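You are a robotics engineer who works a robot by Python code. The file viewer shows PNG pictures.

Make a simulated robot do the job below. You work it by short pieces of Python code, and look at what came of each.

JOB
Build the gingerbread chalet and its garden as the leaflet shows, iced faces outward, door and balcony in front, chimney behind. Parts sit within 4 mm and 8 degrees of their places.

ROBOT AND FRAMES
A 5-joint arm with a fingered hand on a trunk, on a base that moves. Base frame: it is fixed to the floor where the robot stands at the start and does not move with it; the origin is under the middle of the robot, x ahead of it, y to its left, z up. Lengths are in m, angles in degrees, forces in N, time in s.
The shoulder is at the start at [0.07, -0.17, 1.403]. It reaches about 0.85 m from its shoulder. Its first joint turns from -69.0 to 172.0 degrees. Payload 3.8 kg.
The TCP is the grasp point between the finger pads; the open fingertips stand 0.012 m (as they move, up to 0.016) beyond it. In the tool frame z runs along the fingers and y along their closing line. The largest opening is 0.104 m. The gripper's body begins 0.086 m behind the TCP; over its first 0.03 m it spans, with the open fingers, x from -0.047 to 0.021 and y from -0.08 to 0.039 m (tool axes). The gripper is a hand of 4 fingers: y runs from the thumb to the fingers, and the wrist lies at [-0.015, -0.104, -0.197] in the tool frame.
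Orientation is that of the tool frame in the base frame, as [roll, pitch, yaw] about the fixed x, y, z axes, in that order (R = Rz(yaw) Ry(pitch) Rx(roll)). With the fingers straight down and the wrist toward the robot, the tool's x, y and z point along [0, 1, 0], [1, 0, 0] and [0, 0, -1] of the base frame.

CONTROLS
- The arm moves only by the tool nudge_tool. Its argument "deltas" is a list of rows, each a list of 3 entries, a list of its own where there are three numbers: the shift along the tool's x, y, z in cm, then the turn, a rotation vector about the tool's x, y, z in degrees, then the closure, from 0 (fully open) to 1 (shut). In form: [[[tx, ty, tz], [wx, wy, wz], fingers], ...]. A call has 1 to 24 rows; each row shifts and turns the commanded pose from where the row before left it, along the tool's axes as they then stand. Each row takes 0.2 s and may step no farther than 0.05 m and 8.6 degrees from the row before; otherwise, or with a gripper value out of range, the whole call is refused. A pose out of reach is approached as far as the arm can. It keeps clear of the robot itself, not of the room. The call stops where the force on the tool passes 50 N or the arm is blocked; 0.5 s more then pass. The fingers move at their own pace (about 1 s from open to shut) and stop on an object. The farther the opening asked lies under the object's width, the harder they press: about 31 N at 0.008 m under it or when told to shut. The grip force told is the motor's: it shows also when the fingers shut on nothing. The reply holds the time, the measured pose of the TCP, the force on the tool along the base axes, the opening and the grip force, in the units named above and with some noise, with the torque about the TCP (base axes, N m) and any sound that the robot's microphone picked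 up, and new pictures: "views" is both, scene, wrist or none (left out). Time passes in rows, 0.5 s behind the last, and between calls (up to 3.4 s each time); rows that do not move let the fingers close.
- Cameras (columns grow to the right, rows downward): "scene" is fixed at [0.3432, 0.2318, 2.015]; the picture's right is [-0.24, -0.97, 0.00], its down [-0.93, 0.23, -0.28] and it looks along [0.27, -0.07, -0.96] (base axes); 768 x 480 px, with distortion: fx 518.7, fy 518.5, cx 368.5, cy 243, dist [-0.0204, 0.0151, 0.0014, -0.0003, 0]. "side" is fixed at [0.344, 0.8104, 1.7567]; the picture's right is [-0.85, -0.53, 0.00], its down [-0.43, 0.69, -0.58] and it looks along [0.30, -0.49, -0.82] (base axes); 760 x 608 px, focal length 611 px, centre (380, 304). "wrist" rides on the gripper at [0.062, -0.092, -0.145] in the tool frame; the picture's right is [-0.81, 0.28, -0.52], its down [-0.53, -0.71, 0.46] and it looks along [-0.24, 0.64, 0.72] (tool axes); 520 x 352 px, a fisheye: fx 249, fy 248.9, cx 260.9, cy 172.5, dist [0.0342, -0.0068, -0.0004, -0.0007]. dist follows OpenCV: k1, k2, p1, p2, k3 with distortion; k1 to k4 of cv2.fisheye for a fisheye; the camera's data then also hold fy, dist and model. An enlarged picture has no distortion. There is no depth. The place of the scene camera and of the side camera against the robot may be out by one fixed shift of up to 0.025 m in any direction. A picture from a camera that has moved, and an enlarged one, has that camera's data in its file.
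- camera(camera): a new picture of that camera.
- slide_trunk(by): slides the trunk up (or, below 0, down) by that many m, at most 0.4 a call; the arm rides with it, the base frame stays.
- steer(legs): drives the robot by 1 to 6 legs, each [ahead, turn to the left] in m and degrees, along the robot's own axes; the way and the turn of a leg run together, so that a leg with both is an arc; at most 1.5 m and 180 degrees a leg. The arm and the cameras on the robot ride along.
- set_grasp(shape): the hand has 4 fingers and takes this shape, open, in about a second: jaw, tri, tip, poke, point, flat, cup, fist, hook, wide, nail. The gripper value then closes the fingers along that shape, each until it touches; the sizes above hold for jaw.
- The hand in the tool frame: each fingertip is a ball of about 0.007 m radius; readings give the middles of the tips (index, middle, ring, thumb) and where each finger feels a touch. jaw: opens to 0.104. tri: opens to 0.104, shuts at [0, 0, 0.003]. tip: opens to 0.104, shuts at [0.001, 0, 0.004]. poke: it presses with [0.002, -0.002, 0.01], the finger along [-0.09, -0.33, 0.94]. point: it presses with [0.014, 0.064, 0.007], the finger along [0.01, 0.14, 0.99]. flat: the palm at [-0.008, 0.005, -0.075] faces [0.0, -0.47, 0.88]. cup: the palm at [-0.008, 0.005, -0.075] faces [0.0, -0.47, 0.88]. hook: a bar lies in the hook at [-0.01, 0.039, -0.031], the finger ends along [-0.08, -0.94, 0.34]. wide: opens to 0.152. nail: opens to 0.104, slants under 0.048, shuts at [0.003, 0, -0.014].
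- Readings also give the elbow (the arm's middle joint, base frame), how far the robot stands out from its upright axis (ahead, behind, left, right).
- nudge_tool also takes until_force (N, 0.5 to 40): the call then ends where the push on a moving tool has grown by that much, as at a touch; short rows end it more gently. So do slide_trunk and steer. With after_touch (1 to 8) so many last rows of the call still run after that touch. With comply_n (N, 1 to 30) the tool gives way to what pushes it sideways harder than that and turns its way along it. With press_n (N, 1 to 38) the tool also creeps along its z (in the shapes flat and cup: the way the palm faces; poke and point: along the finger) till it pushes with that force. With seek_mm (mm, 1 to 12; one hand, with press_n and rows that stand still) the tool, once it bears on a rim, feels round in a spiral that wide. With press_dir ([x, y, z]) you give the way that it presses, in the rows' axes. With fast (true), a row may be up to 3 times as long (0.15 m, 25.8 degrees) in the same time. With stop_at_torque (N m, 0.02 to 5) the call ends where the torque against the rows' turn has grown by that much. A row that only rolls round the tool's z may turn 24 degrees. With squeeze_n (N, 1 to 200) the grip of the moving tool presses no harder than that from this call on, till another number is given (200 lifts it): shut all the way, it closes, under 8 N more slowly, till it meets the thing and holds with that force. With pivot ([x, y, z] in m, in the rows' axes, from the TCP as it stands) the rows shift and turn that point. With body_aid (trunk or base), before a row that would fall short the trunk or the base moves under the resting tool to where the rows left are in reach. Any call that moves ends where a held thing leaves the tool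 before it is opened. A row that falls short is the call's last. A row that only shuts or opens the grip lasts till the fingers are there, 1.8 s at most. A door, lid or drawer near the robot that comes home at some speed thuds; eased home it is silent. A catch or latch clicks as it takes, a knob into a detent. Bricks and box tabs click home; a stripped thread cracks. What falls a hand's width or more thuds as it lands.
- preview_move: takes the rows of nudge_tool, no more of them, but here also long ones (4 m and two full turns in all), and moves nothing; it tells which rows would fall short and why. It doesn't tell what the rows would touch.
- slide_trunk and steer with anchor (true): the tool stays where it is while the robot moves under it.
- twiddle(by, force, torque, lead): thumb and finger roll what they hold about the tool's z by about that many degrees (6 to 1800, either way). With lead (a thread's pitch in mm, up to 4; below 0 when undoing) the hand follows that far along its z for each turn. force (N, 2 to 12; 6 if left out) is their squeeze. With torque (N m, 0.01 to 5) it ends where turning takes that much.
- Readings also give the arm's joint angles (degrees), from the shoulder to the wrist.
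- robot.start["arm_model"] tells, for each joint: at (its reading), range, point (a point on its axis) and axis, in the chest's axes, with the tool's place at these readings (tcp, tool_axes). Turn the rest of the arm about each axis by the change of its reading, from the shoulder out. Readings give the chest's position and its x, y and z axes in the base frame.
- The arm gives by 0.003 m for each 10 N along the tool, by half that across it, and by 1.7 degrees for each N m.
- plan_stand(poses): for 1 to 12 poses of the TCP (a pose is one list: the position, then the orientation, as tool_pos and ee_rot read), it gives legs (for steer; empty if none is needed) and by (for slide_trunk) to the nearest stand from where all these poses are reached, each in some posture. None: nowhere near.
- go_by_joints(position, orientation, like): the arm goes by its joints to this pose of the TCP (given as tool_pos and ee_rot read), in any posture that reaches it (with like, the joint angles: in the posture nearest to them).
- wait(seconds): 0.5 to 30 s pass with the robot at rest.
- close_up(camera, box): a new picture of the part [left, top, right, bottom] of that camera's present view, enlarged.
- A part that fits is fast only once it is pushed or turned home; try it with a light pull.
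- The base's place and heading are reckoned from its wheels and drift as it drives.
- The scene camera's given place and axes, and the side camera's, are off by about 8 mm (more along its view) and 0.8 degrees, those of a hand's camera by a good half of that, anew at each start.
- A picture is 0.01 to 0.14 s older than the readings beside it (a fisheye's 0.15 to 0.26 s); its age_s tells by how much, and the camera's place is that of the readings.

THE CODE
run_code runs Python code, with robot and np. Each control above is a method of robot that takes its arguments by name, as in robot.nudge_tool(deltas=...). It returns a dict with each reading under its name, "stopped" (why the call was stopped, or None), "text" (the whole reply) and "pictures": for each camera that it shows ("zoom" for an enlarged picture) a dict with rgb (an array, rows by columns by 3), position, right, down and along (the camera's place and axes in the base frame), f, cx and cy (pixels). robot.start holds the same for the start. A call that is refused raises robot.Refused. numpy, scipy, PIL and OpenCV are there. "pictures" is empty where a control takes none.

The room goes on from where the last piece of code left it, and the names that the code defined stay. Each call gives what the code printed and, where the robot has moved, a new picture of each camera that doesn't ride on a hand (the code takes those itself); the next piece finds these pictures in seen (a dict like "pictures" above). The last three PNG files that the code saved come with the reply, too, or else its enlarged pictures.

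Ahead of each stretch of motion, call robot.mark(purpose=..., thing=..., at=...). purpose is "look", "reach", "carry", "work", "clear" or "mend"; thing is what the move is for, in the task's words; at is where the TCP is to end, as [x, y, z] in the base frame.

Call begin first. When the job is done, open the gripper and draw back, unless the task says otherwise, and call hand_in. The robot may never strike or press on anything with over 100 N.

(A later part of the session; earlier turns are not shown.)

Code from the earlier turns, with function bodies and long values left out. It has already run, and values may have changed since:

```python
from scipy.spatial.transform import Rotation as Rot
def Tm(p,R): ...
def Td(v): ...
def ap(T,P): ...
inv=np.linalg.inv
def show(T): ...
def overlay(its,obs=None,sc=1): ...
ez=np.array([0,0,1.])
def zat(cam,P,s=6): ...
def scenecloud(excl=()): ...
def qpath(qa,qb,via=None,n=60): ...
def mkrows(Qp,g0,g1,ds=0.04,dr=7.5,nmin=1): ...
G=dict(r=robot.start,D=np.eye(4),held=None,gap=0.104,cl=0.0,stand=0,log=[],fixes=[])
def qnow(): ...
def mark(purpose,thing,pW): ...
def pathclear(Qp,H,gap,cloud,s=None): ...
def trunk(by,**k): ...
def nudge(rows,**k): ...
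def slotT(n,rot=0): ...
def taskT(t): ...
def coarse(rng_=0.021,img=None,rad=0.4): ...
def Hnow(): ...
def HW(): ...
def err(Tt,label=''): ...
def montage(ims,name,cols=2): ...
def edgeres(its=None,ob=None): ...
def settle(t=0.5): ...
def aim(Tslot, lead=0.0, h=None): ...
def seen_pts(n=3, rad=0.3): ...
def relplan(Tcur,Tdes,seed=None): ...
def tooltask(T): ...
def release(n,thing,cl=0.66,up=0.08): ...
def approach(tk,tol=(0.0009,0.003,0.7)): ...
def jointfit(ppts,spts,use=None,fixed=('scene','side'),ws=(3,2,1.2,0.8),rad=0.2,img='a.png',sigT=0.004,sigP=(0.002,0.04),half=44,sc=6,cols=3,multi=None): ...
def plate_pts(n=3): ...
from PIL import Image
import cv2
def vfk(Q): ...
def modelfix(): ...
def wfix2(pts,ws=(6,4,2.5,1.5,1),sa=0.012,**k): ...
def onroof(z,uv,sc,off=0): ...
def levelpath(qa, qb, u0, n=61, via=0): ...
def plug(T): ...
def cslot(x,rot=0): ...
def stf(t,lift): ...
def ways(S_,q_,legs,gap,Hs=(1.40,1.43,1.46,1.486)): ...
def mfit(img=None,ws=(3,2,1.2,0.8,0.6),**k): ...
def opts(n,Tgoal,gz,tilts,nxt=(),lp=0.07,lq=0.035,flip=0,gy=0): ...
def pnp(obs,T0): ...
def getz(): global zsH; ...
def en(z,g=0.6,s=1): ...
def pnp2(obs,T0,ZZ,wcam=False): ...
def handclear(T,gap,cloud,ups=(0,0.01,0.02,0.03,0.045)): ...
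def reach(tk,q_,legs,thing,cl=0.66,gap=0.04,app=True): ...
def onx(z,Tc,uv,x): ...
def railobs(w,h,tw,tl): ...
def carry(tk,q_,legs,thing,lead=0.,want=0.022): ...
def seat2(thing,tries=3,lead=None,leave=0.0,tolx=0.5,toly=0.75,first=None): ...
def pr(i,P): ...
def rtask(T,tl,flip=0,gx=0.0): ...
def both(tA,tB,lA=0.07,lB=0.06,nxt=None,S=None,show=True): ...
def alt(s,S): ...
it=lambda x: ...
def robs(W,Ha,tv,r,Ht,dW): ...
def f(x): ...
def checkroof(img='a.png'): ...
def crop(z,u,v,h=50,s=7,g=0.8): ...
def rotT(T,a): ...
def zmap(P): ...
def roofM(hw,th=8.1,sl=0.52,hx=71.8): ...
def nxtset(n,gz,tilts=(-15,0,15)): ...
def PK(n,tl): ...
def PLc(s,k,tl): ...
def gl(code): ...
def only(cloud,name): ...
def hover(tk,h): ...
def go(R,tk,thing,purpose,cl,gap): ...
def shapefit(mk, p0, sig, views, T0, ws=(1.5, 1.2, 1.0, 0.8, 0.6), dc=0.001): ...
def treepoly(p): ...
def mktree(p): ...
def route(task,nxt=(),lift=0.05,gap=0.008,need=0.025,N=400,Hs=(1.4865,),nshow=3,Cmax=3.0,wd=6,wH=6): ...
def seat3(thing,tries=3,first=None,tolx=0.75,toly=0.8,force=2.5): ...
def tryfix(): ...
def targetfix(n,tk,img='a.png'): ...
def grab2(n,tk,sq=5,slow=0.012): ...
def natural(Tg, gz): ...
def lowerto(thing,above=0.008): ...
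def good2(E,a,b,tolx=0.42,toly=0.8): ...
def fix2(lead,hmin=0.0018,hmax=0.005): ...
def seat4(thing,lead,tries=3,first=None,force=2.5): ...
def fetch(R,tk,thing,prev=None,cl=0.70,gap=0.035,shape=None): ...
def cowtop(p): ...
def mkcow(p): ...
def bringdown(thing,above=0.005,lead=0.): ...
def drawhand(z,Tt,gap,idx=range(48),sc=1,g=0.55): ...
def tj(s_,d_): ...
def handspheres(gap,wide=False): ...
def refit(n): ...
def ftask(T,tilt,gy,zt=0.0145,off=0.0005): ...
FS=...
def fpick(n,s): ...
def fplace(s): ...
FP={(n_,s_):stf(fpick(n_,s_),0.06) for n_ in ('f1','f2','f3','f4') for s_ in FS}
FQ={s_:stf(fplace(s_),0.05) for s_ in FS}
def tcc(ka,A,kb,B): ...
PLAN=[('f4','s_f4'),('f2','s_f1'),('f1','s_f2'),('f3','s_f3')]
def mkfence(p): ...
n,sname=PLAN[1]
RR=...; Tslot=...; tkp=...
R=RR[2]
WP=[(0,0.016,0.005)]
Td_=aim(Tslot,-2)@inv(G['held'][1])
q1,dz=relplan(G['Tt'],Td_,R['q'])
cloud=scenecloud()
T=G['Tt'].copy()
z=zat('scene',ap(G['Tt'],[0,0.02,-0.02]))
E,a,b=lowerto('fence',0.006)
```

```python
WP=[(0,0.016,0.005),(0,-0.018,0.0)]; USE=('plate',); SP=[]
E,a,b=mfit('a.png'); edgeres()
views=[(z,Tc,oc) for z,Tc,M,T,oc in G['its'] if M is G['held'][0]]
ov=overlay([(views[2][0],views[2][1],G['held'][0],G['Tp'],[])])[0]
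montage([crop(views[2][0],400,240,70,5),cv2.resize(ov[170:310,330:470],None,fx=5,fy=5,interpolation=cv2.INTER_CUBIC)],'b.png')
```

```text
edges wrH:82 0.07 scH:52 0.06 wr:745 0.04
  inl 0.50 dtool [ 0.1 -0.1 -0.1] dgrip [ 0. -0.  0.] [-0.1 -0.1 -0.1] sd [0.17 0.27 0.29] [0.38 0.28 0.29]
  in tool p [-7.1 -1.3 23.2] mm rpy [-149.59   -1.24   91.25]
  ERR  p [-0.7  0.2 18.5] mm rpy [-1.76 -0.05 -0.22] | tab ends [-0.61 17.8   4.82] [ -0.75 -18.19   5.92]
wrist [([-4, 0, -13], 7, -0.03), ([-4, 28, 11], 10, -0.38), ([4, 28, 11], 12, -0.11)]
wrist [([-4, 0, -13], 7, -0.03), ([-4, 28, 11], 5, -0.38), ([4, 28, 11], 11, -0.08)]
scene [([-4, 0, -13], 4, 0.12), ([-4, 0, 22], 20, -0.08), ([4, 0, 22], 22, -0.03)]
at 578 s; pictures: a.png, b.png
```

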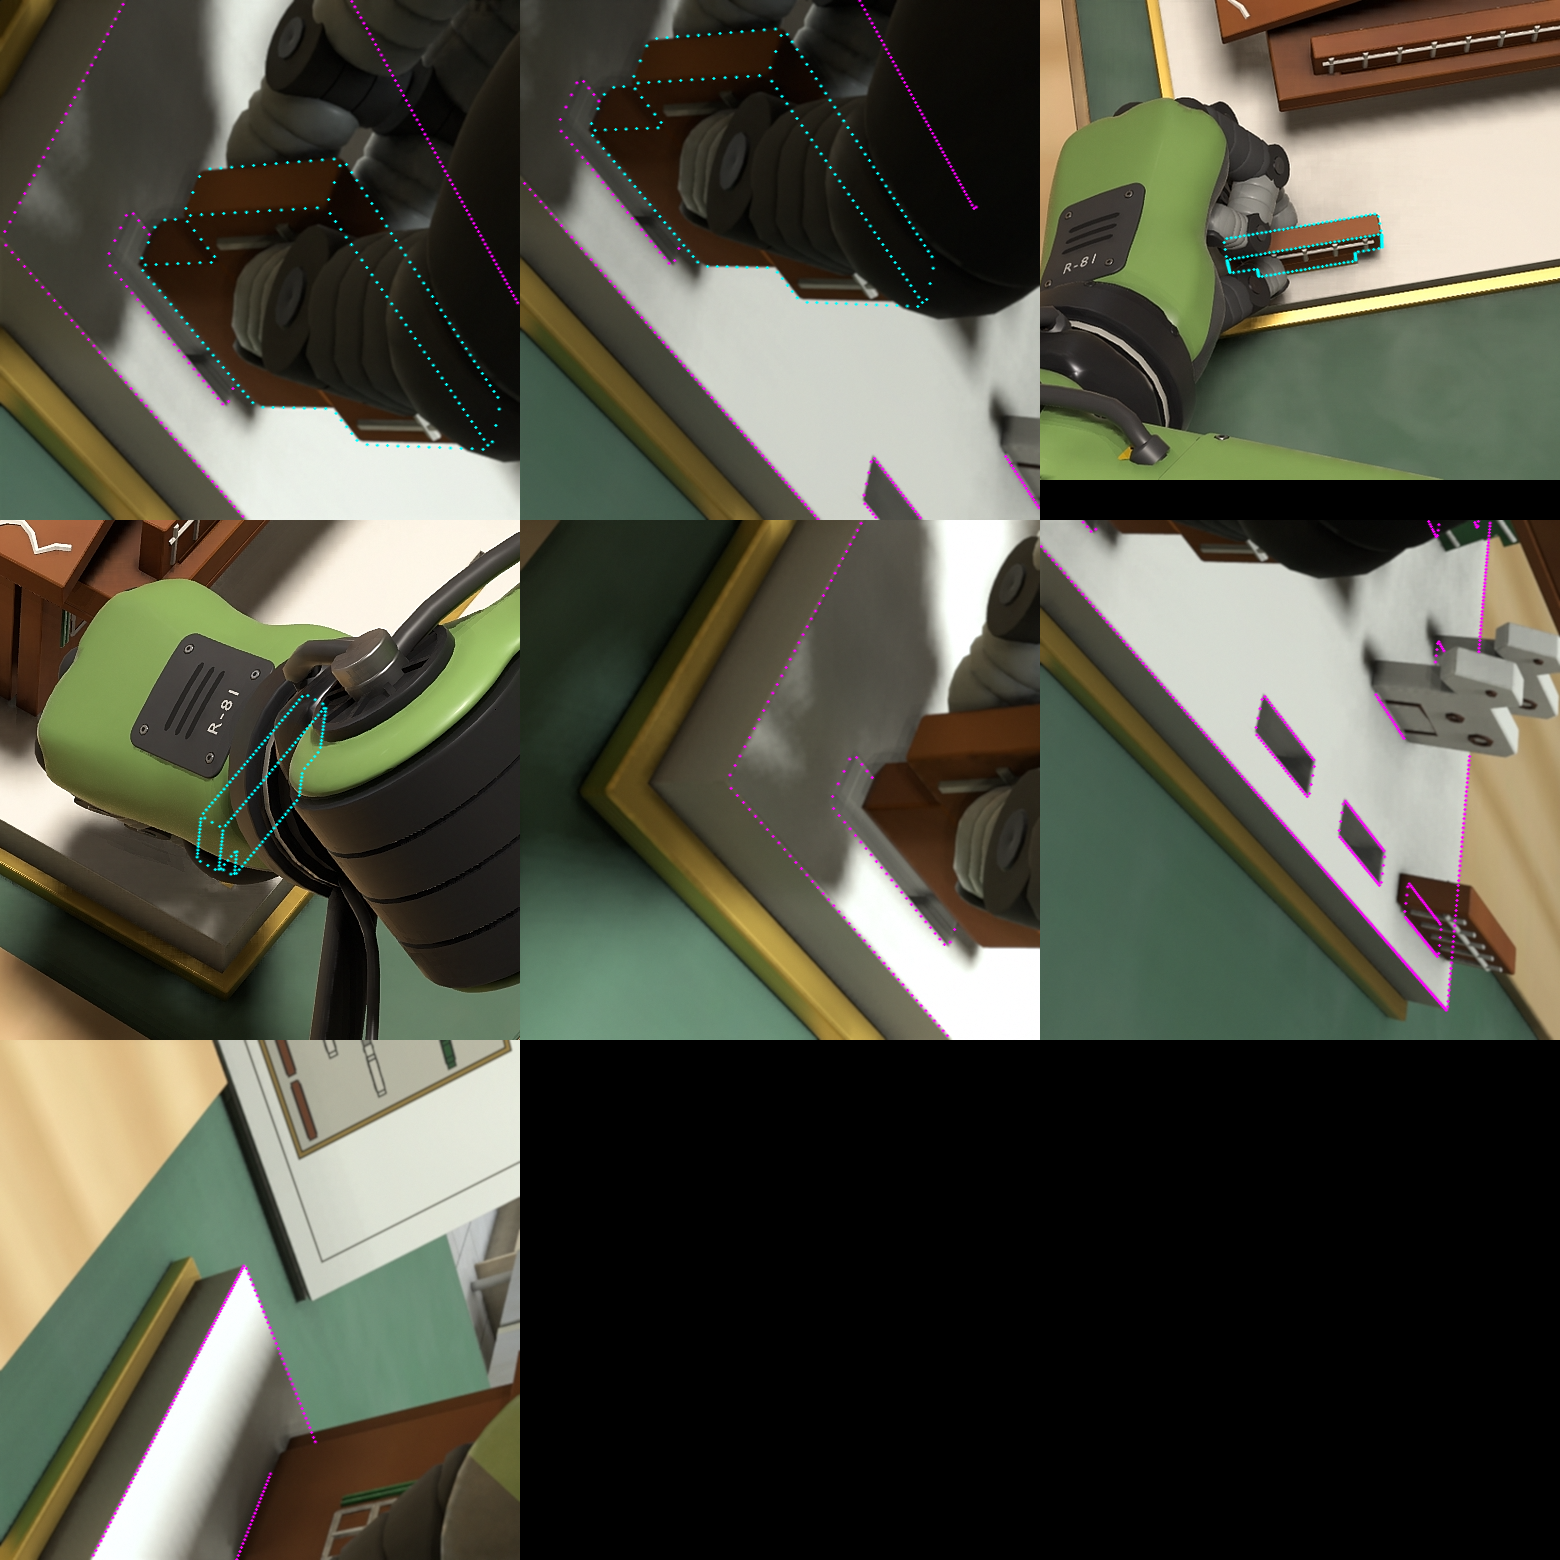

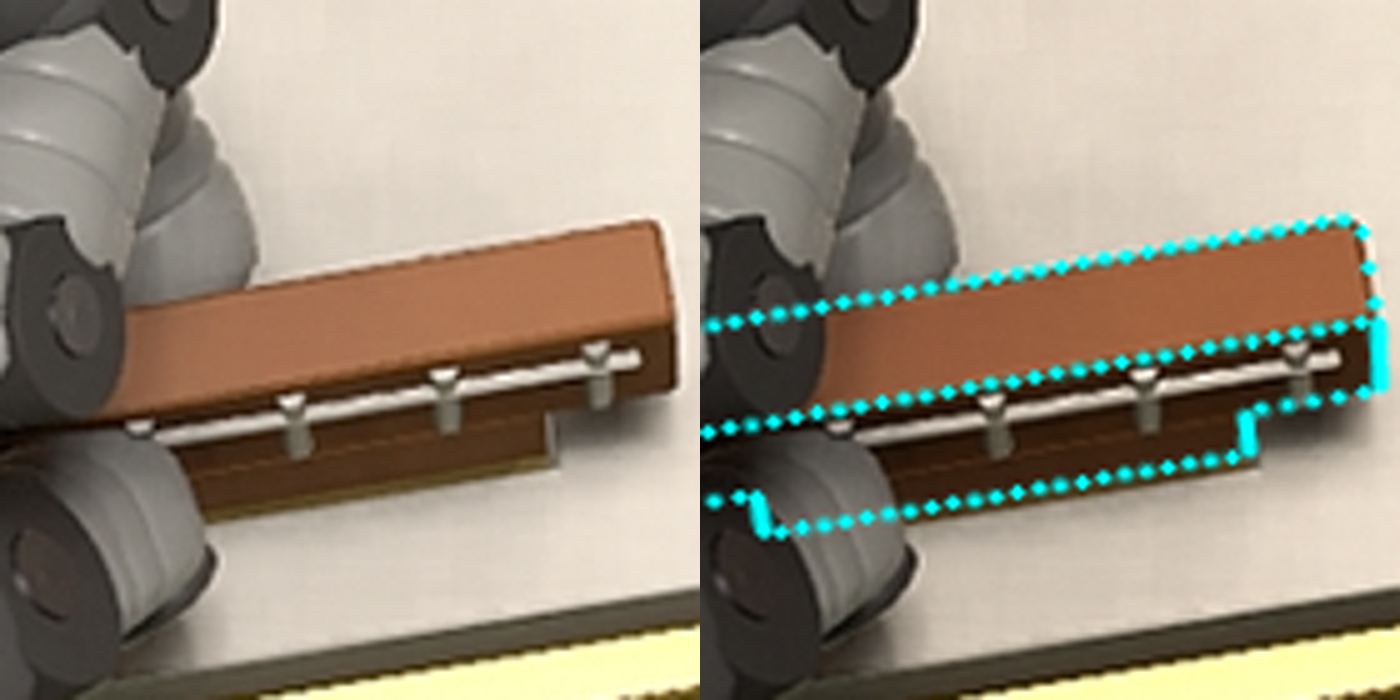

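```python
def seat4(thing,lead,tries=3,first=None,force=2.5,leave=0.0,pitch=None):
    for k in range(tries+1):
        E,a,b=first if (k==0 and first is not None) else mfit()
        if G['inl']<0.45: print('poor fit'); return False
        G['Tg0']=G['held'][1].copy(); e=Rot.from_matrix(E[:3,:3]).as_euler('xyz',degrees=True)
        if good2(E,a,b) and abs(e[1])<3.5:
            mark('carry',thing,G['Tt'][:3,3]-E[2,3]*ez); H0=Hnow(); d=E[2,3]-max(leave,abs(np.sin(np.radians(e[0])))*G['held'][0].tw/2000*0.5)
            r=trunk(-d,until_force=force); print('  sank %.1f of %.1f'%((H0-Hnow())*1000,E[2,3]*1000))
            E,a,b=mfit(multi=False); return E[2,3]<0.0045+leave
        if k==tries: return False
        fix2(lead); settle()
WP=[(0,0.016,0.005)]
ok=seat4('fence',-2,2,(E,a,b),leave=0.002); print(ok)
montage(overlay(G['its'])[:2],'a.png')
```

```text
lead corner after the trim 6.2 mm, now 4.8
 t 578.8  F [-0.1, -0.9, 0.2] gap 0.0047 grip 6.8 q [-31.4  51.8  96.8 -77.4  68.8] H 1.420 [3.7, 4.3, None, -4.0] 
 t 579.3  F [-0.27, -0.13, -0.14] gap 0.0047 grip 6.7 q [-31.4  51.8  96.8 -77.4  68.8] H 1.420 [4.7, 4.2, None, -4.4] 
  edges wrH:42 0.08 scH:56 0.04 wr:626 0.04
  inl 0.58 dtool [-1.6  0.6  0.5] dgrip [-0.1  0.1  0. ] [0.1 0.  0.1] sd [0.17 0.28 0.32] [0.49 0.32 0.32]
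  in tool p [-7.  -1.4 23.1] mm rpy [-149.52   -1.22   91.16]
  ERR  p [-0.2  1.  20.5] mm rpy [-2.11  0.08  0.31] | tab ends [-0.28 18.46  6.66] [ -0.08 -17.51   7.99]
 t 581.1  F [0.2, 0.2, 1.5] gap 0.0047 grip 7.0 q [-31.3  51.8  96.6 -77.3  68.6] H 1.401 [4.2, 4.0, None, -4.1] 
  sank 19.0 of 20.5
  edges wrH:30 0.09 scH:48 0.05 wr:588 0.04
  inl 0.67 dtool [-0.1 -0.4  1. ] dgrip [ 0.6 -0.4 -0.4] [-0.   0.2  0.5] sd [0.28 0.47 0.52] [1.18 0.76 0.48]
  in tool p [-7.2 -0.8 23.8] mm rpy [-149.53   -1.09   90.64]
  ERR  p [0.2 0.8 2. ] mm rpy [-2.16  0.32  0.72] | tab ends [ -0.13  18.31 -11.82] [  0.34 -17.67 -10.47]
True
at 581 s; pictures: scene, side, z.png, a.png
```

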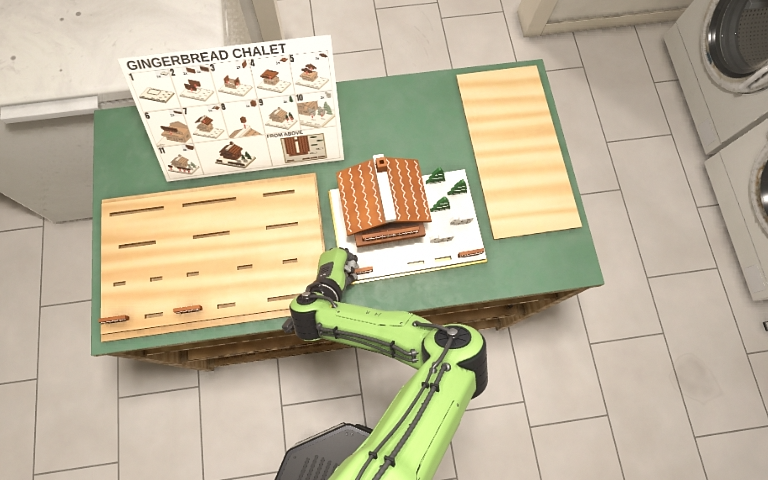

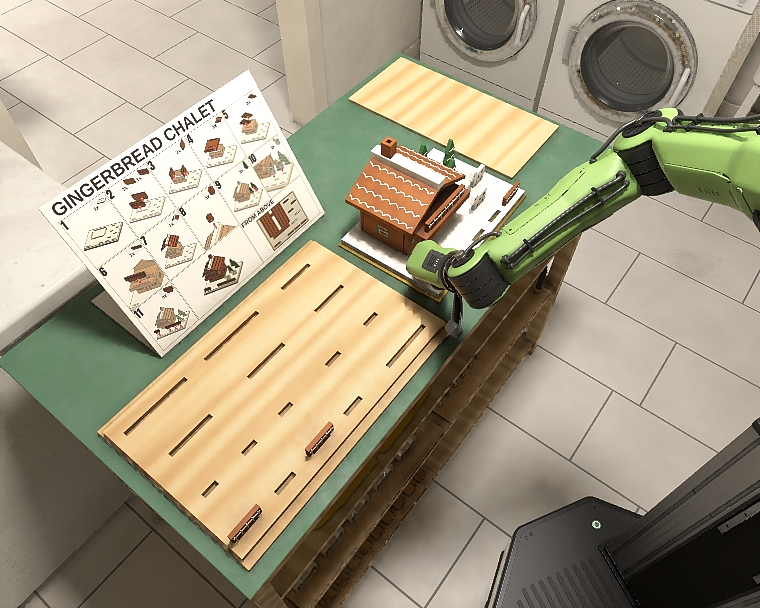

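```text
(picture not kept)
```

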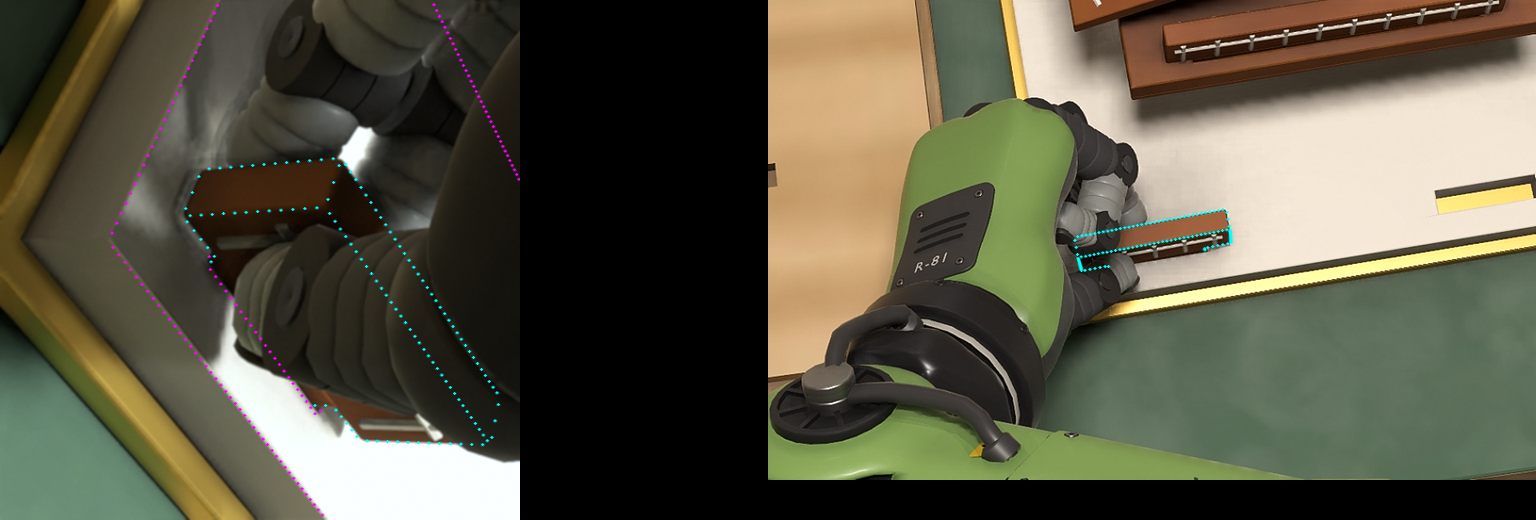

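```python
hc_=handclear(G['Tt'],0.019,scenecloud(),ups=np.arange(0,0.09,0.003)); print(hc_); assert hc_[0]>4
release(n,'fence',cl=0.83,up=0.085); prev=n
n,sname=PLAN[2]; tk=fpick(n,sname)
RR=route(tk,[FQ[sname],FP[PLAN[3]]],lift=0.06,gap=0.019,N=1500,Hs=(1.4865,),need=0.02,Cmax=3.0)
```

```text
(np.float64(8.4), np.int64(15), np.str_('ceil'))
 t 582.6  F [-0.11, -0.12, 1.12] gap 0.0176 grip 0.0 q [-31.3  51.7  96.6 -77.3  68.7] H 1.401 [16.6, None, None, None] 
  18.4 (best 18.4) arm first H 1.4865 [ 0.084  0.498 76.   ] [-28.  44. 102. -68. 109.] Hp 1.422 C 1.6 det 0.00 [[0.1587, 20.38]] 0.050 hand-f3 0.026 hand-rail
  18.4 (best 18.4) arm first H 1.4865 [ 0.084  0.505 76.132] [-29.  45. 102. -68. 110.] Hp 1.424 C 1.5 det 0.00 [[0.165, 22.5]] 0.049 hand-f1 0.026 hand-rail
  18.5 (best 18.4) arm first H 1.4865 [ 0.074  0.477 73.632] [-20.  41. 100. -71. 101.] Hp 1.414 C 2.1 det 0.00 [[0.135, 20.0]] 0.059 hand-f1 0.026 hand-rail
at 583 s; pictures: scene, side
```

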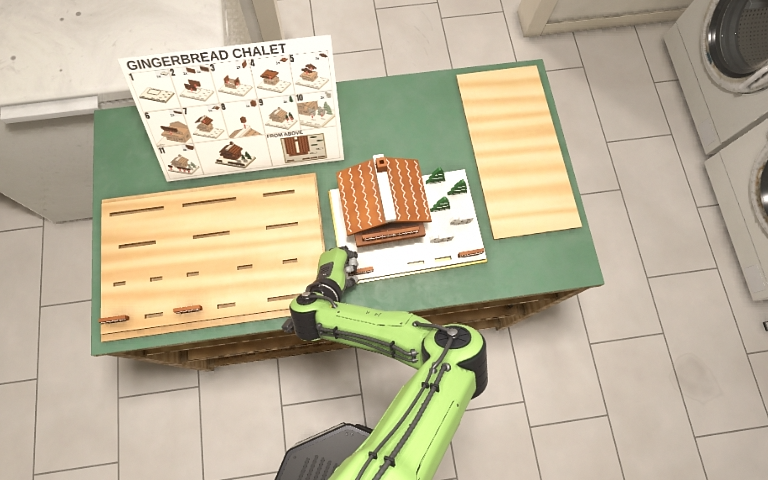

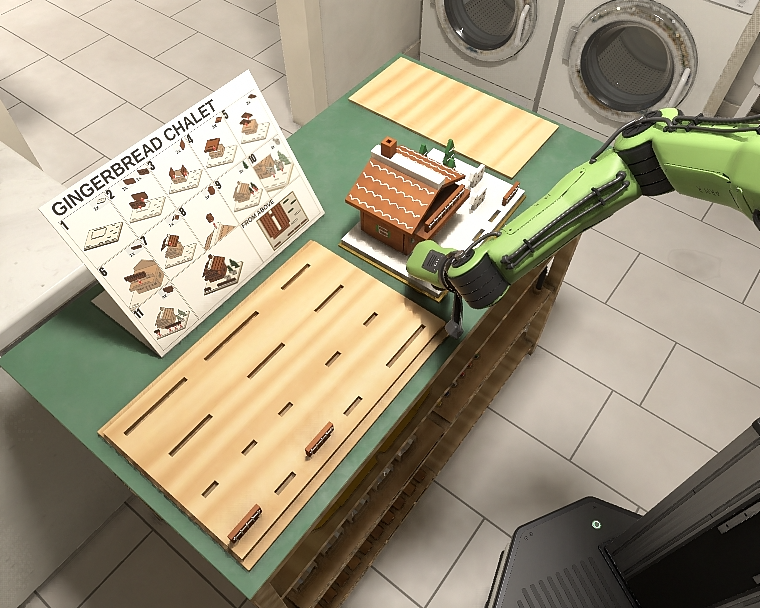

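```python
cloud=scenecloud()
for R in RR: ways(R['S'],R['q'],R['legs'],0.019,Hs=(1.4865,))
R=dict(RR[0]); R['mode']='drive'
G['r']['shape']='tip'; print(pathclear(qpath(qnow(),R['q']),1.4865,0.1,cloud,R['S'])); G['r']['shape']='tri'
```

```text
1.4865 drive first (np.float64(0.026), 'hand-rail', 0.45) (np.float64(0.05), 'hand-f1') | arm first (np.float64(0.026), 'hand-rail') (np.float64(0.05), 'hand-f3', 0.45)
1.4865 drive first (np.float64(0.026), 'hand-rail', 0.451) (np.float64(0.048), 'hand-f1') | arm first (np.float64(0.026), 'hand-rail') (np.float64(0.049), 'hand-f1', 0.451)
1.4865 drive first (np.float64(0.026), 'hand-rail', 0.458) (np.float64(0.057), 'hand-f1') | arm first (np.float64(0.026), 'hand-rail') (np.float64(0.059), 'hand-f1', 0.458)
(np.float64(0.054), 'hand-f3')
at 583 s; pictures: none, as the robot has not moved
```

```python
fetch(R,tk,'fence',prev,cl=0.72,shape='tip')
E=targetfix(n,tk)
```

```text
t 584.1  F [0.5, -0.4, -0.6] gap 0.0176 grip 0.0 q [-31.4  51.8  96.7 -77.4  68.8] H 1.487  
  edges sc:43 0.10 si:98 0.06
  PLACED f2 p [ 0.2  0.5 -0.3] mm rpy [ 0.31 -0.19  1.29] sd [0.24 0.4  0.54] [0.66 0.52 0.22]
 t 586.1  F [-0.3, -0.5, -0.9] gap 0.0176 grip 0.0 q [-31.5  51.9  96.9 -77.4  68.8] H 1.487  
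 stand [ 0.0841  0.5002 73.9363]
  coarse -1.0 -2.0 -0.3 score 21.4 next 18.4 n 140
  wfix n 103 med 0.07 x [ 0.6  0.8 -0.9] [-0.02 -0.02  0.23] sd [0.32 0.55 0.75]
(np.float64(0.074), 'hand-f3')
  path via [0. 0. 0. 0. 0. 0. 0. 0. 0. 0.] pen 0.000 (np.float64(0.057), 'hand-f3')
 t 589.4  F [0.0, 1.3, -0.4] gap 0.0294 grip 0.0 q [-24.7  42.8 103.6 -70.4 104.9] H 1.487  
 t 589.9  F [-0.18, -0.04, -0.35] gap 0.0295 grip 0.1 q [-24.8  42.9 103.7 -70.4 105. ] H 1.487  
  coarse -0.7 0.0 0.3 score 19.6 next 16.7 n 67
  wfix n 136 med 0.06 x [ 1.   0.8 -0.5] [ 0.    0.04 -0.15] sd [0.35 0.24 0.6 ]
  wfix n 134 med 0.07 x [ 0.1 -0.1 -0.2] [-0.02  0.04 -0.01] sd [0.35 0.24 0.59]
  off [-0.2  1.3 74.1]
at 590 s; pictures: scene, side, b.png, a.png
```

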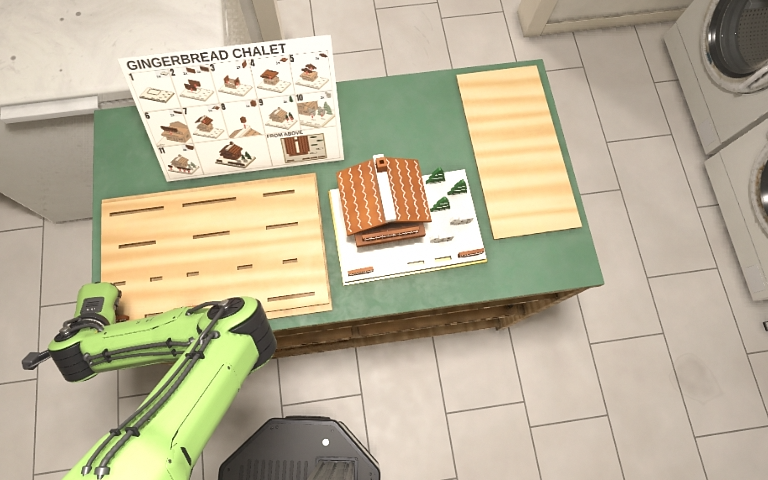

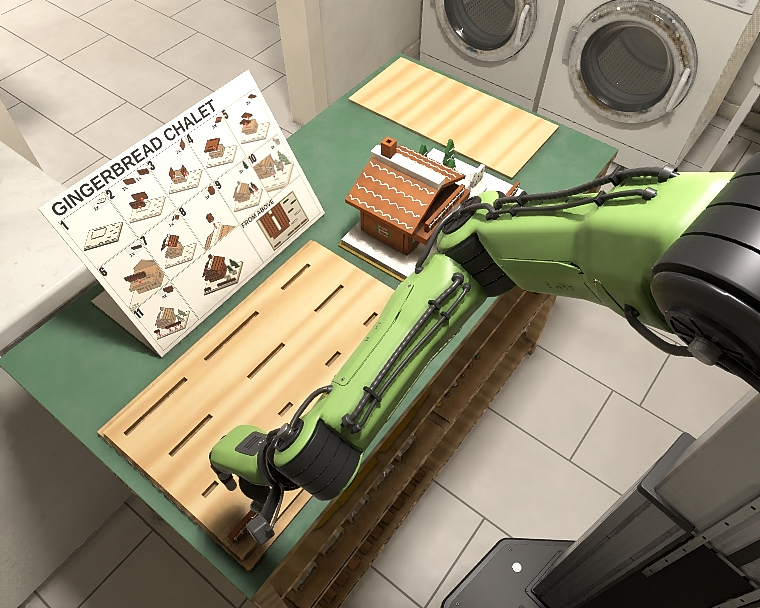

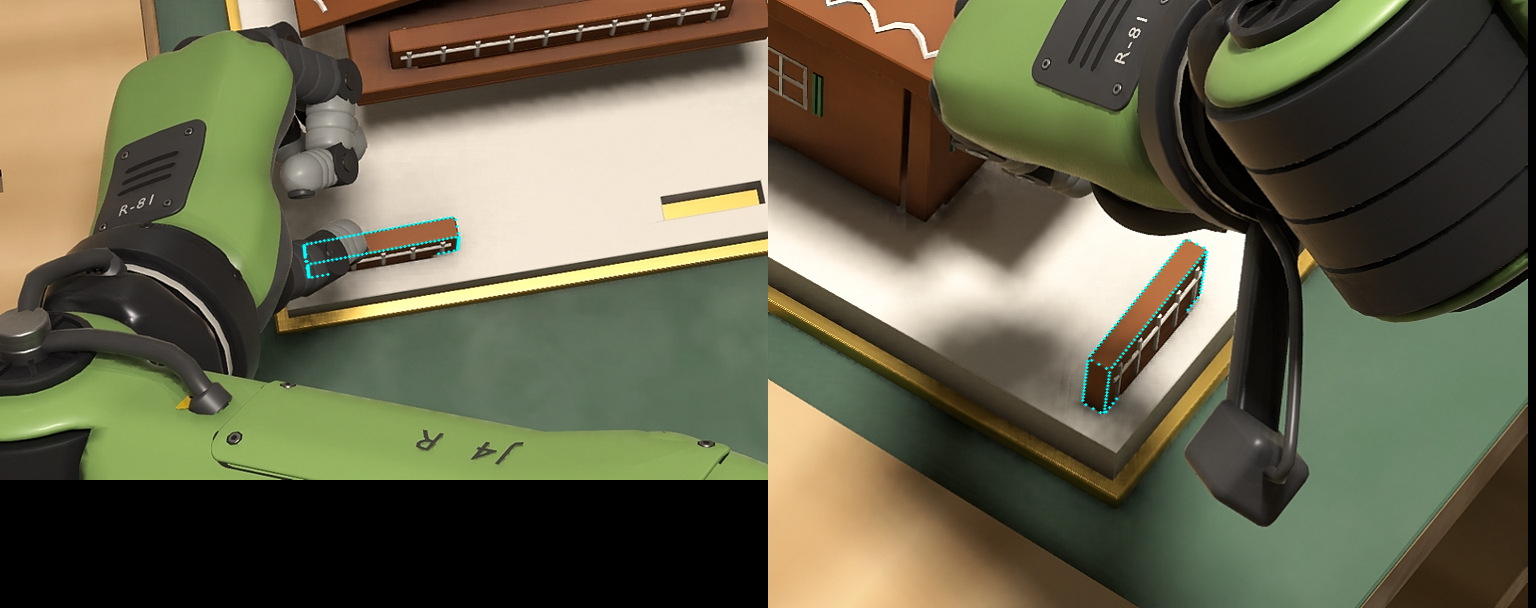

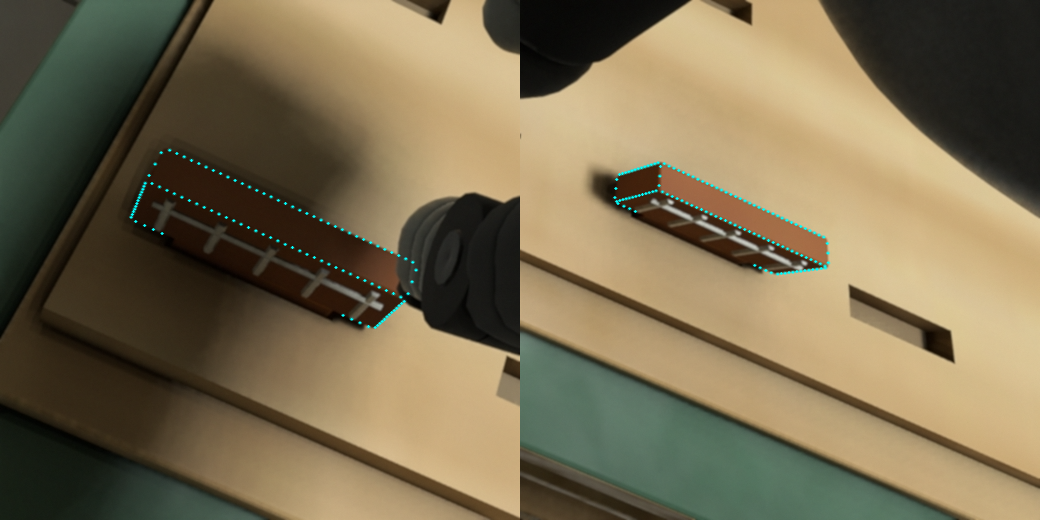

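```python
approach(tk)
ok=grab2(n,tk,5); print(ok)
Tslot=slotT(sname,0)
tkp=tooltask(aim(Tslot,FS[sname]['lead'])@inv(natural(G['held'][1],0)))
print(tkp['p'],tkp['a'])
print(handclear(taskT(tkp),0.01,scenecloud(),ups=np.arange(0,0.1,0.005)))
RR=route(tkp,[FP[('f3','s_f3')],FQ['s_f3']],N=1500,need=0.012,nshow=6)
```

```text
off across -0.2 along 1.3 up 74.1 mm, turn 0.16
 t 591.3  F [0.0, -0.4, 1.1] gap 0.0295 grip 0.0 q [-24.8  42.9 103.7 -70.4 105. ] H 1.413  
 t 593.0  F [0.12, 0.11, 0.33] gap 0.0052 grip 4.6 q [-24.8  42.9 103.6 -70.3 105. ] H 1.413 [3.6, None, None, -3.5] 
  tips [[0.0016, 0.0078, 0.004], [-0.0085, -0.0026, -0.0492], [-0.0253, -0.0072, -0.0586], [-0.0003, -0.0099, 0.0033]]
True
[0.5894 0.0221 0.8868] -8.99413378825695
(np.float64(4.2), np.int64(19), np.str_('cow1'))
  19.1 (best 19.1) arm first H 1.4865 [ 0.014 -0.158 76.   ] [-31.  51. 102. -64. 120.] Hp 1.398 C 1.1 det 0.03 [[0.0, 17.77], [-0.6604, -15.78]] 0.021 hand-roof 0.062 part-table
  19.1 (best 19.1) drive first H 1.4865 [ 0.014 -0.158 76.   ] [-31.  51. 102. -64. 120.] Hp 1.398 C 1.1 det 0.03 [[0.0, 17.77], [-0.6604, -15.78]] 0.047 part-f3 0.030 hand-rail
  19.2 (best 19.1) arm first H 1.4865 [ 0.037 -0.221 84.   ] [-30.  49. 101. -69. 125.] Hp 1.404 C 1.0 det 0.02 [[0.0, 14.55], [-0.7191, -4.57]] 0.024 hand-rail 0.062 part-table
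  19.2 (best 19.1) drive first H 1.4865 [-0.01  -0.095 68.   ] [-29.  50.  99. -57. 112.] Hp 1.404 C 1.6 det 0.04 [[-0.6005, 14.01], [0.0, -20.02]] 0.046 part-f3 0.028 hand-rail
  19.3 (best 19.1) drive first H 1.4865 [ 0.037 -0.221 84.   ] [-30.  49. 101. -69. 125.] Hp 1.404 C 1.0 det 0.03 [[0.0, 14.55], [-0.7191, -4.57]] 0.055 part-f3 0.028 hand-rail
  19.3 (best 19.1) arm first H 1.4865 [-0.01  -0.095 68.   ] [-29.  50.  99. -57. 112.] Hp 1.404 C 1.6 det 0.04 [[-0.6005, 14.01], [0.0, -20.02]] 0.028 hand-rail 0.062 part-table
at 593 s; pictures: scene, side
```

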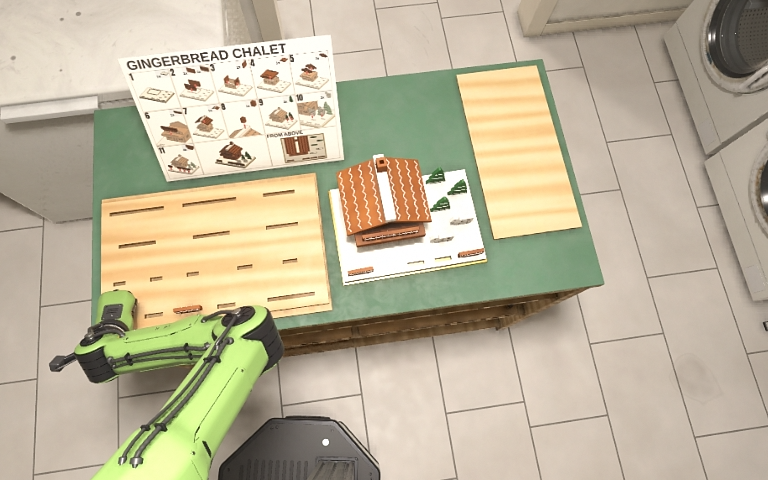

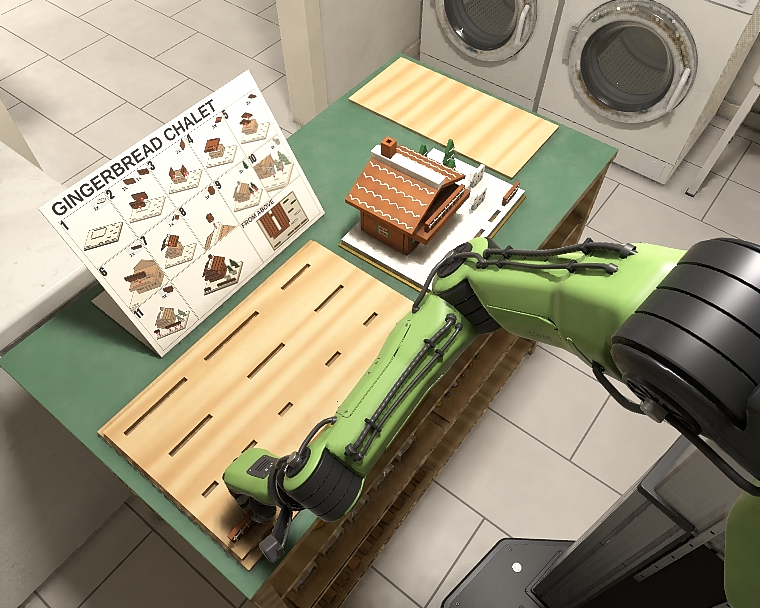

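```python
R=RR[1]; assert R['mode']=='drive'
go(R,tkp,'fence','carry',1.0,0.008); settle(); coarse()
jointfit(WP,plate_pts(2)+seen_pts(2),ws=(4,3,2,1.2,0.8),img='a.png',rad=0.35,sigP=(0.002,0.06)); err(Tslot)
print(show(G['held'][1]),show(G['Tg0']))
```

```text
t 594.4  F [-0.8, -0.1, -0.2] gap 0.0034 grip 5.0 q [-24.8  42.9 103.7 -70.4 105.1] H 1.486 [3.8, None, None, -4.0] 
 t 599.6  F [-0.4, 0.0, -0.1] gap 0.0042 grip 5.1 q [-24.8  42.9 103.8 -70.5 105. ] H 1.486 [3.7, None, None, -3.5] 
 stand [ 0.0121 -0.1598 75.6209]
 t 600.1  F [-0.22, -0.22, -0.25] gap 0.0042 grip 4.8 q [-24.8  42.9 103.8 -70.5 105. ] H 1.486 [3.8, None, None, -3.9] 
  coarse 2.7 -2.7 0.3 score 20.4 next 16.2 n 653
  edges wrH:96 0.05 scH:97 0.19 siH:125 0.08 wr:1149 0.12
  inl 0.75 dtool [-1.8 -0.   2.1] dgrip [-0.4  0.   1.5] [-1.9  4.3  0.1] sd [0.09 0.12 0.2 ] [0.35 0.16 0.21]
  in tool p [15.1 -1.7 20.3] mm rpy [168.19  -4.25  90.75]
  ERR  p [-43.8  10.5  76.3] mm rpy [-1.91  4.3   0.55] | tab ends [-45.04  28.06  62.58] [-44.6   -7.91  63.77]
p [15.1 -1.7 20.3] mm rpy [168.19  -4.25  90.75] p [14.8 -1.3 21.8] mm rpy [170.13  -0.04  90.07]
at 600 s; pictures: scene, side, a.png
```

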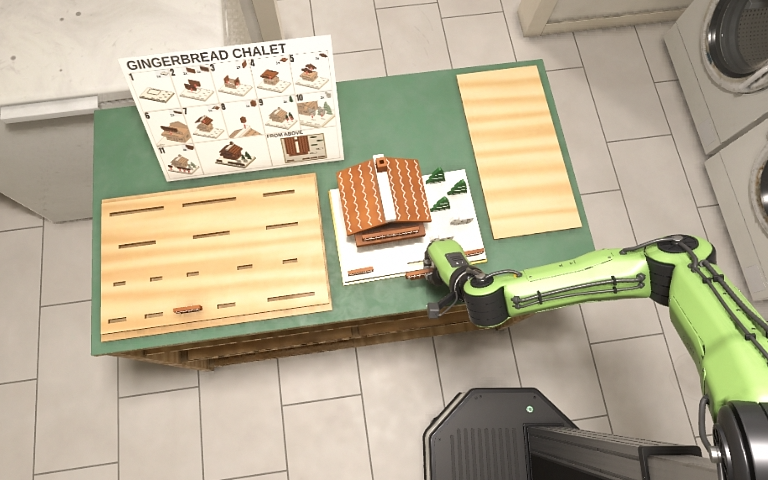

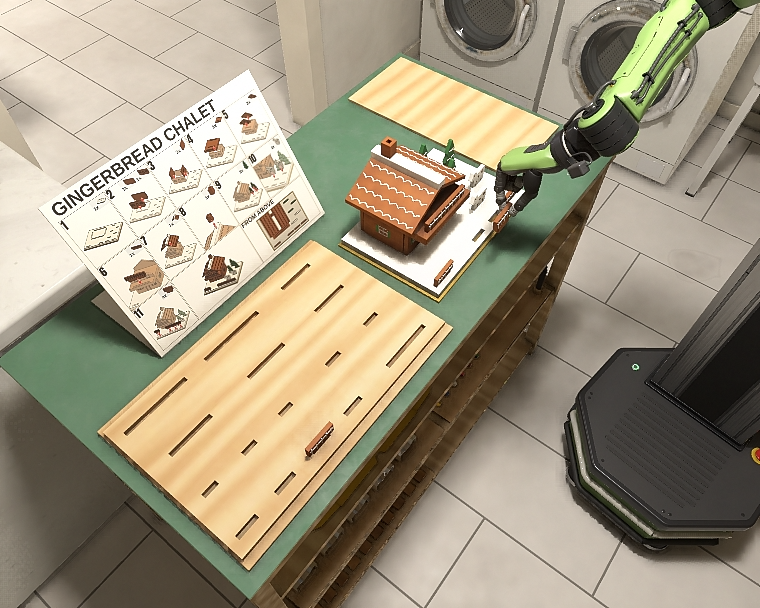

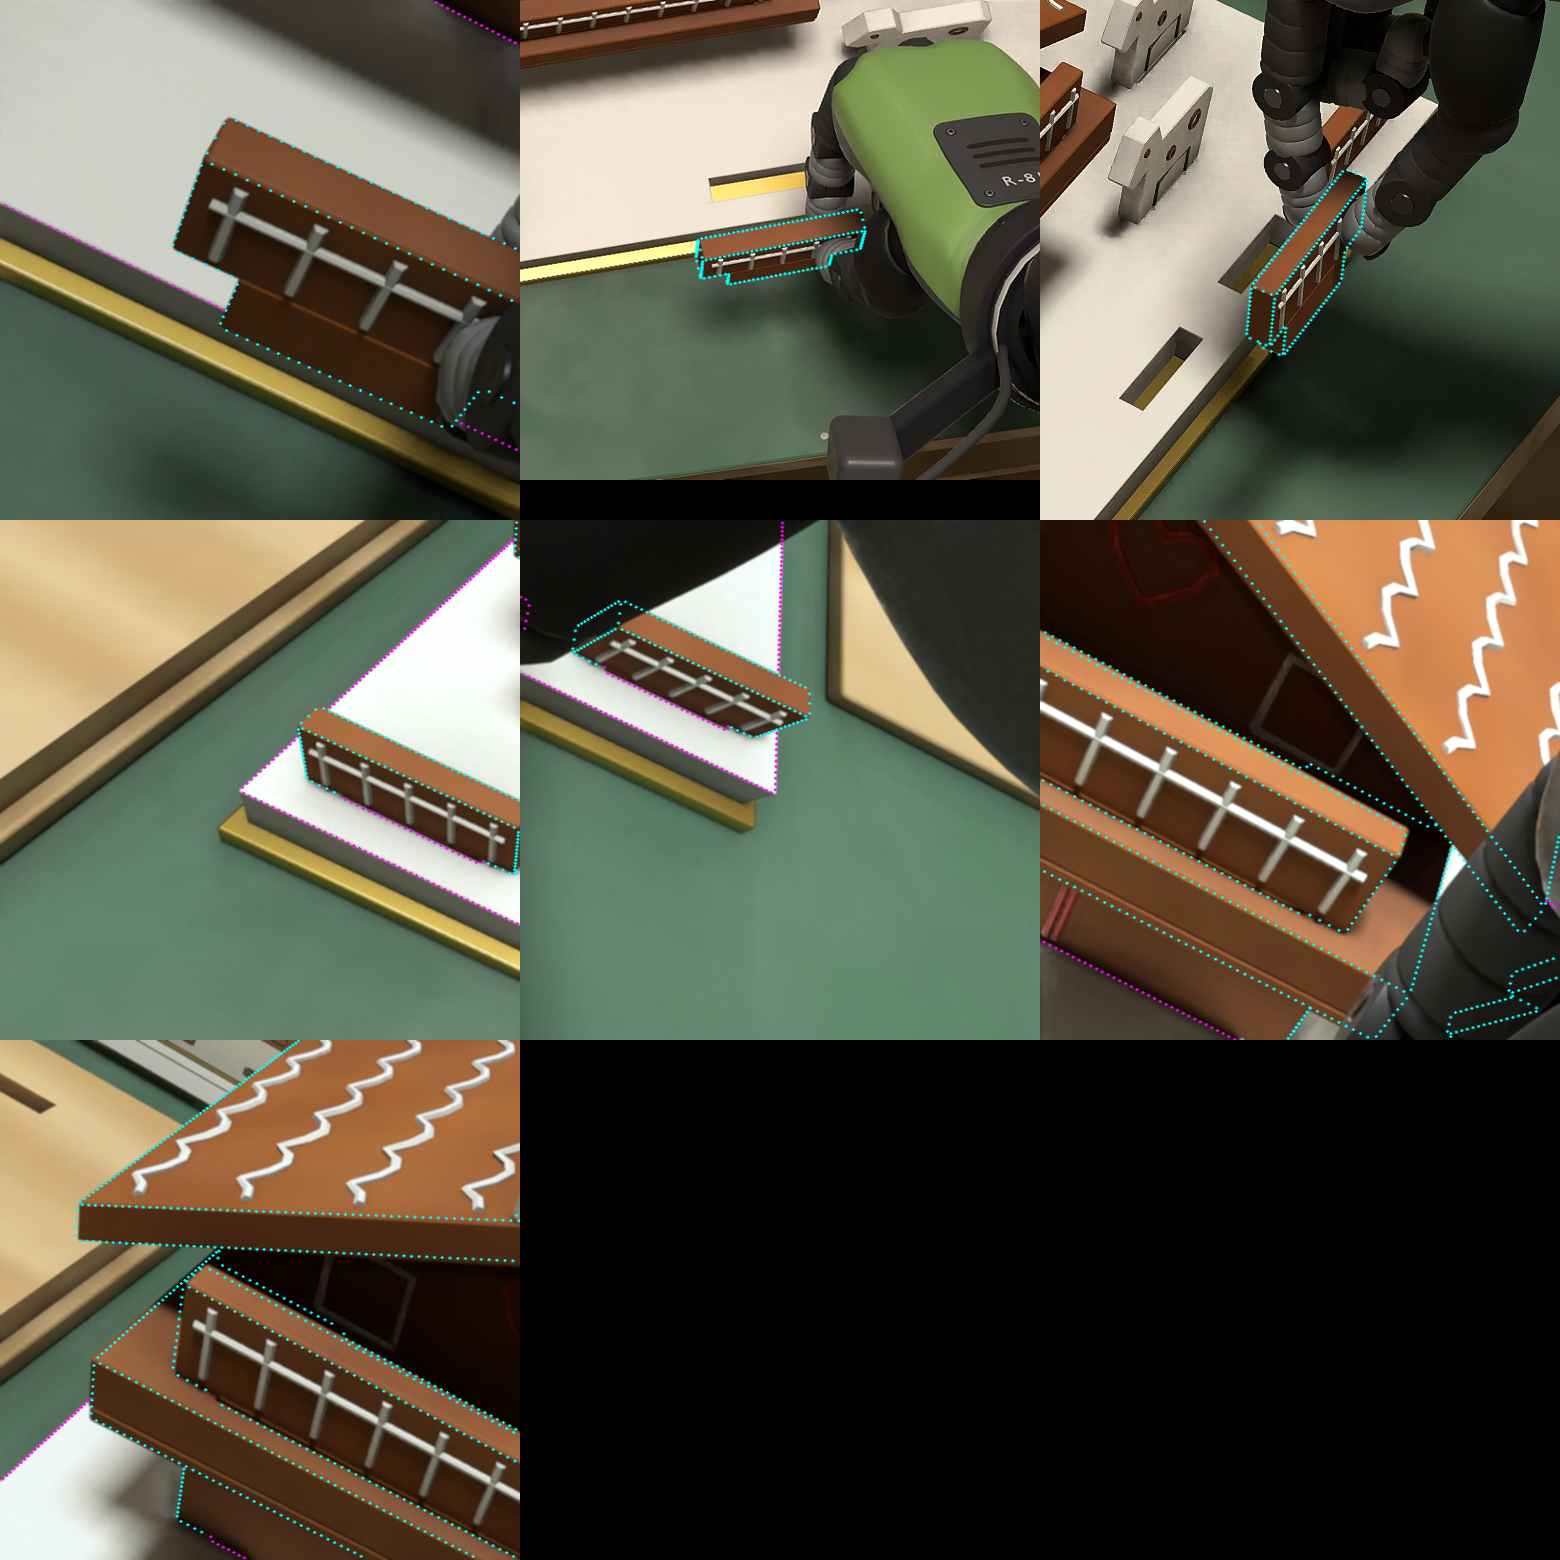

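```python
c=ap(G['Tt'],[0,0.02,-0.04]); zs=[zat(cn,c) for cn in ('scene','side')]
montage([drawhand(z,G['Tt'],0.008) for z in zs],'a.png')
cloud=scenecloud()
def clr_by(T,gap,cloud,ups=(0,)):
    hs=handspheres(gap); out={}
    for nm in set(cloud[1]):
        P=cloud[0].data[np.array(cloud[1])==nm]
        if np.linalg.norm(P-T[:3,3],axis=1).min()>0.2: continue
        from scipy.spatial import cKDTree
        t=cKDTree(P); best=(1e9,)
        for u in ups:
            C=ap(T,hs[:,:3])+u*ez; d,i=t.query(C); d=d-hs[:,3]; k=d.argmin(); best=min(best,(round(float(d[k]*1000),1),int(k),round(float(u),3)))
        if best[0]<25: out[str(nm)]=best
    return out
for lead in (4,6,8):
  for pit in (0,-2):
    A=aim(Tslot,lead); B=Tm(np.array([0,0,-0.0132]),np.eye(3)); A=A@B@Td(np.r_[0,0,0,0,np.radians(pit),0])@inv(B)
    T=A@inv(G['held'][1]); print(lead,pit,clr_by(T,0.008,cloud,ups=np.arange(0.002,0.09,0.003)), 'open',clr_by(T,0.016,cloud,ups=np.arange(0.002,0.09,0.003)))
```

```text
4 0 {'cow1': (5.0, 19, 0.002), 'rail': (19.6, 7, 0.026), 'ceil': (8.4, 9, 0.002)} open {'cow1': (5.0, 19, 0.002), 'rail': (18.3, 7, 0.026), 'ceil': (7.0, 7, 0.011)}
4 -2 {'cow1': (7.0, 19, 0.002), 'rail': (21.4, 7, 0.026), 'ceil': (10.9, 7, 0.011)} open {'cow1': (7.0, 19, 0.002), 'rail': (20.1, 7, 0.026), 'ceil': (9.3, 7, 0.008)}
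6 0 {'cow1': (4.5, 19, 0.002), 'rail': (21.0, 7, 0.026), 'ceil': (9.1, 7, 0.011)} open {'cow1': (4.5, 19, 0.002), 'rail': (19.8, 7, 0.026), 'ceil': (7.5, 7, 0.011)}
6 -2 {'cow1': (6.5, 19, 0.002), 'rail': (22.8, 7, 0.026), 'ceil': (11.4, 7, 0.011)} open {'cow1': (6.5, 19, 0.002), 'rail': (21.5, 7, 0.026), 'ceil': (9.7, 7, 0.011)}
8 0 {'cow1': (4.3, 19, 0.002), 'rail': (22.5, 7, 0.029), 'ceil': (9.9, 7, 0.011)} open {'cow1': (4.3, 19, 0.002), 'rail': (21.4, 7, 0.029), 'ceil': (8.3, 7, 0.014)}
8 -2 {'cow1': (6.3, 19, 0.002), 'rail': (24.3, 7, 0.026), 'ceil': (12.0, 7, 0.011)} open {'cow1': (6.3, 19, 0.002), 'rail': (23.1, 7, 0.026), 'ceil': (10.5, 7, 0.011)}
at 600 s; pictures: a.png
```

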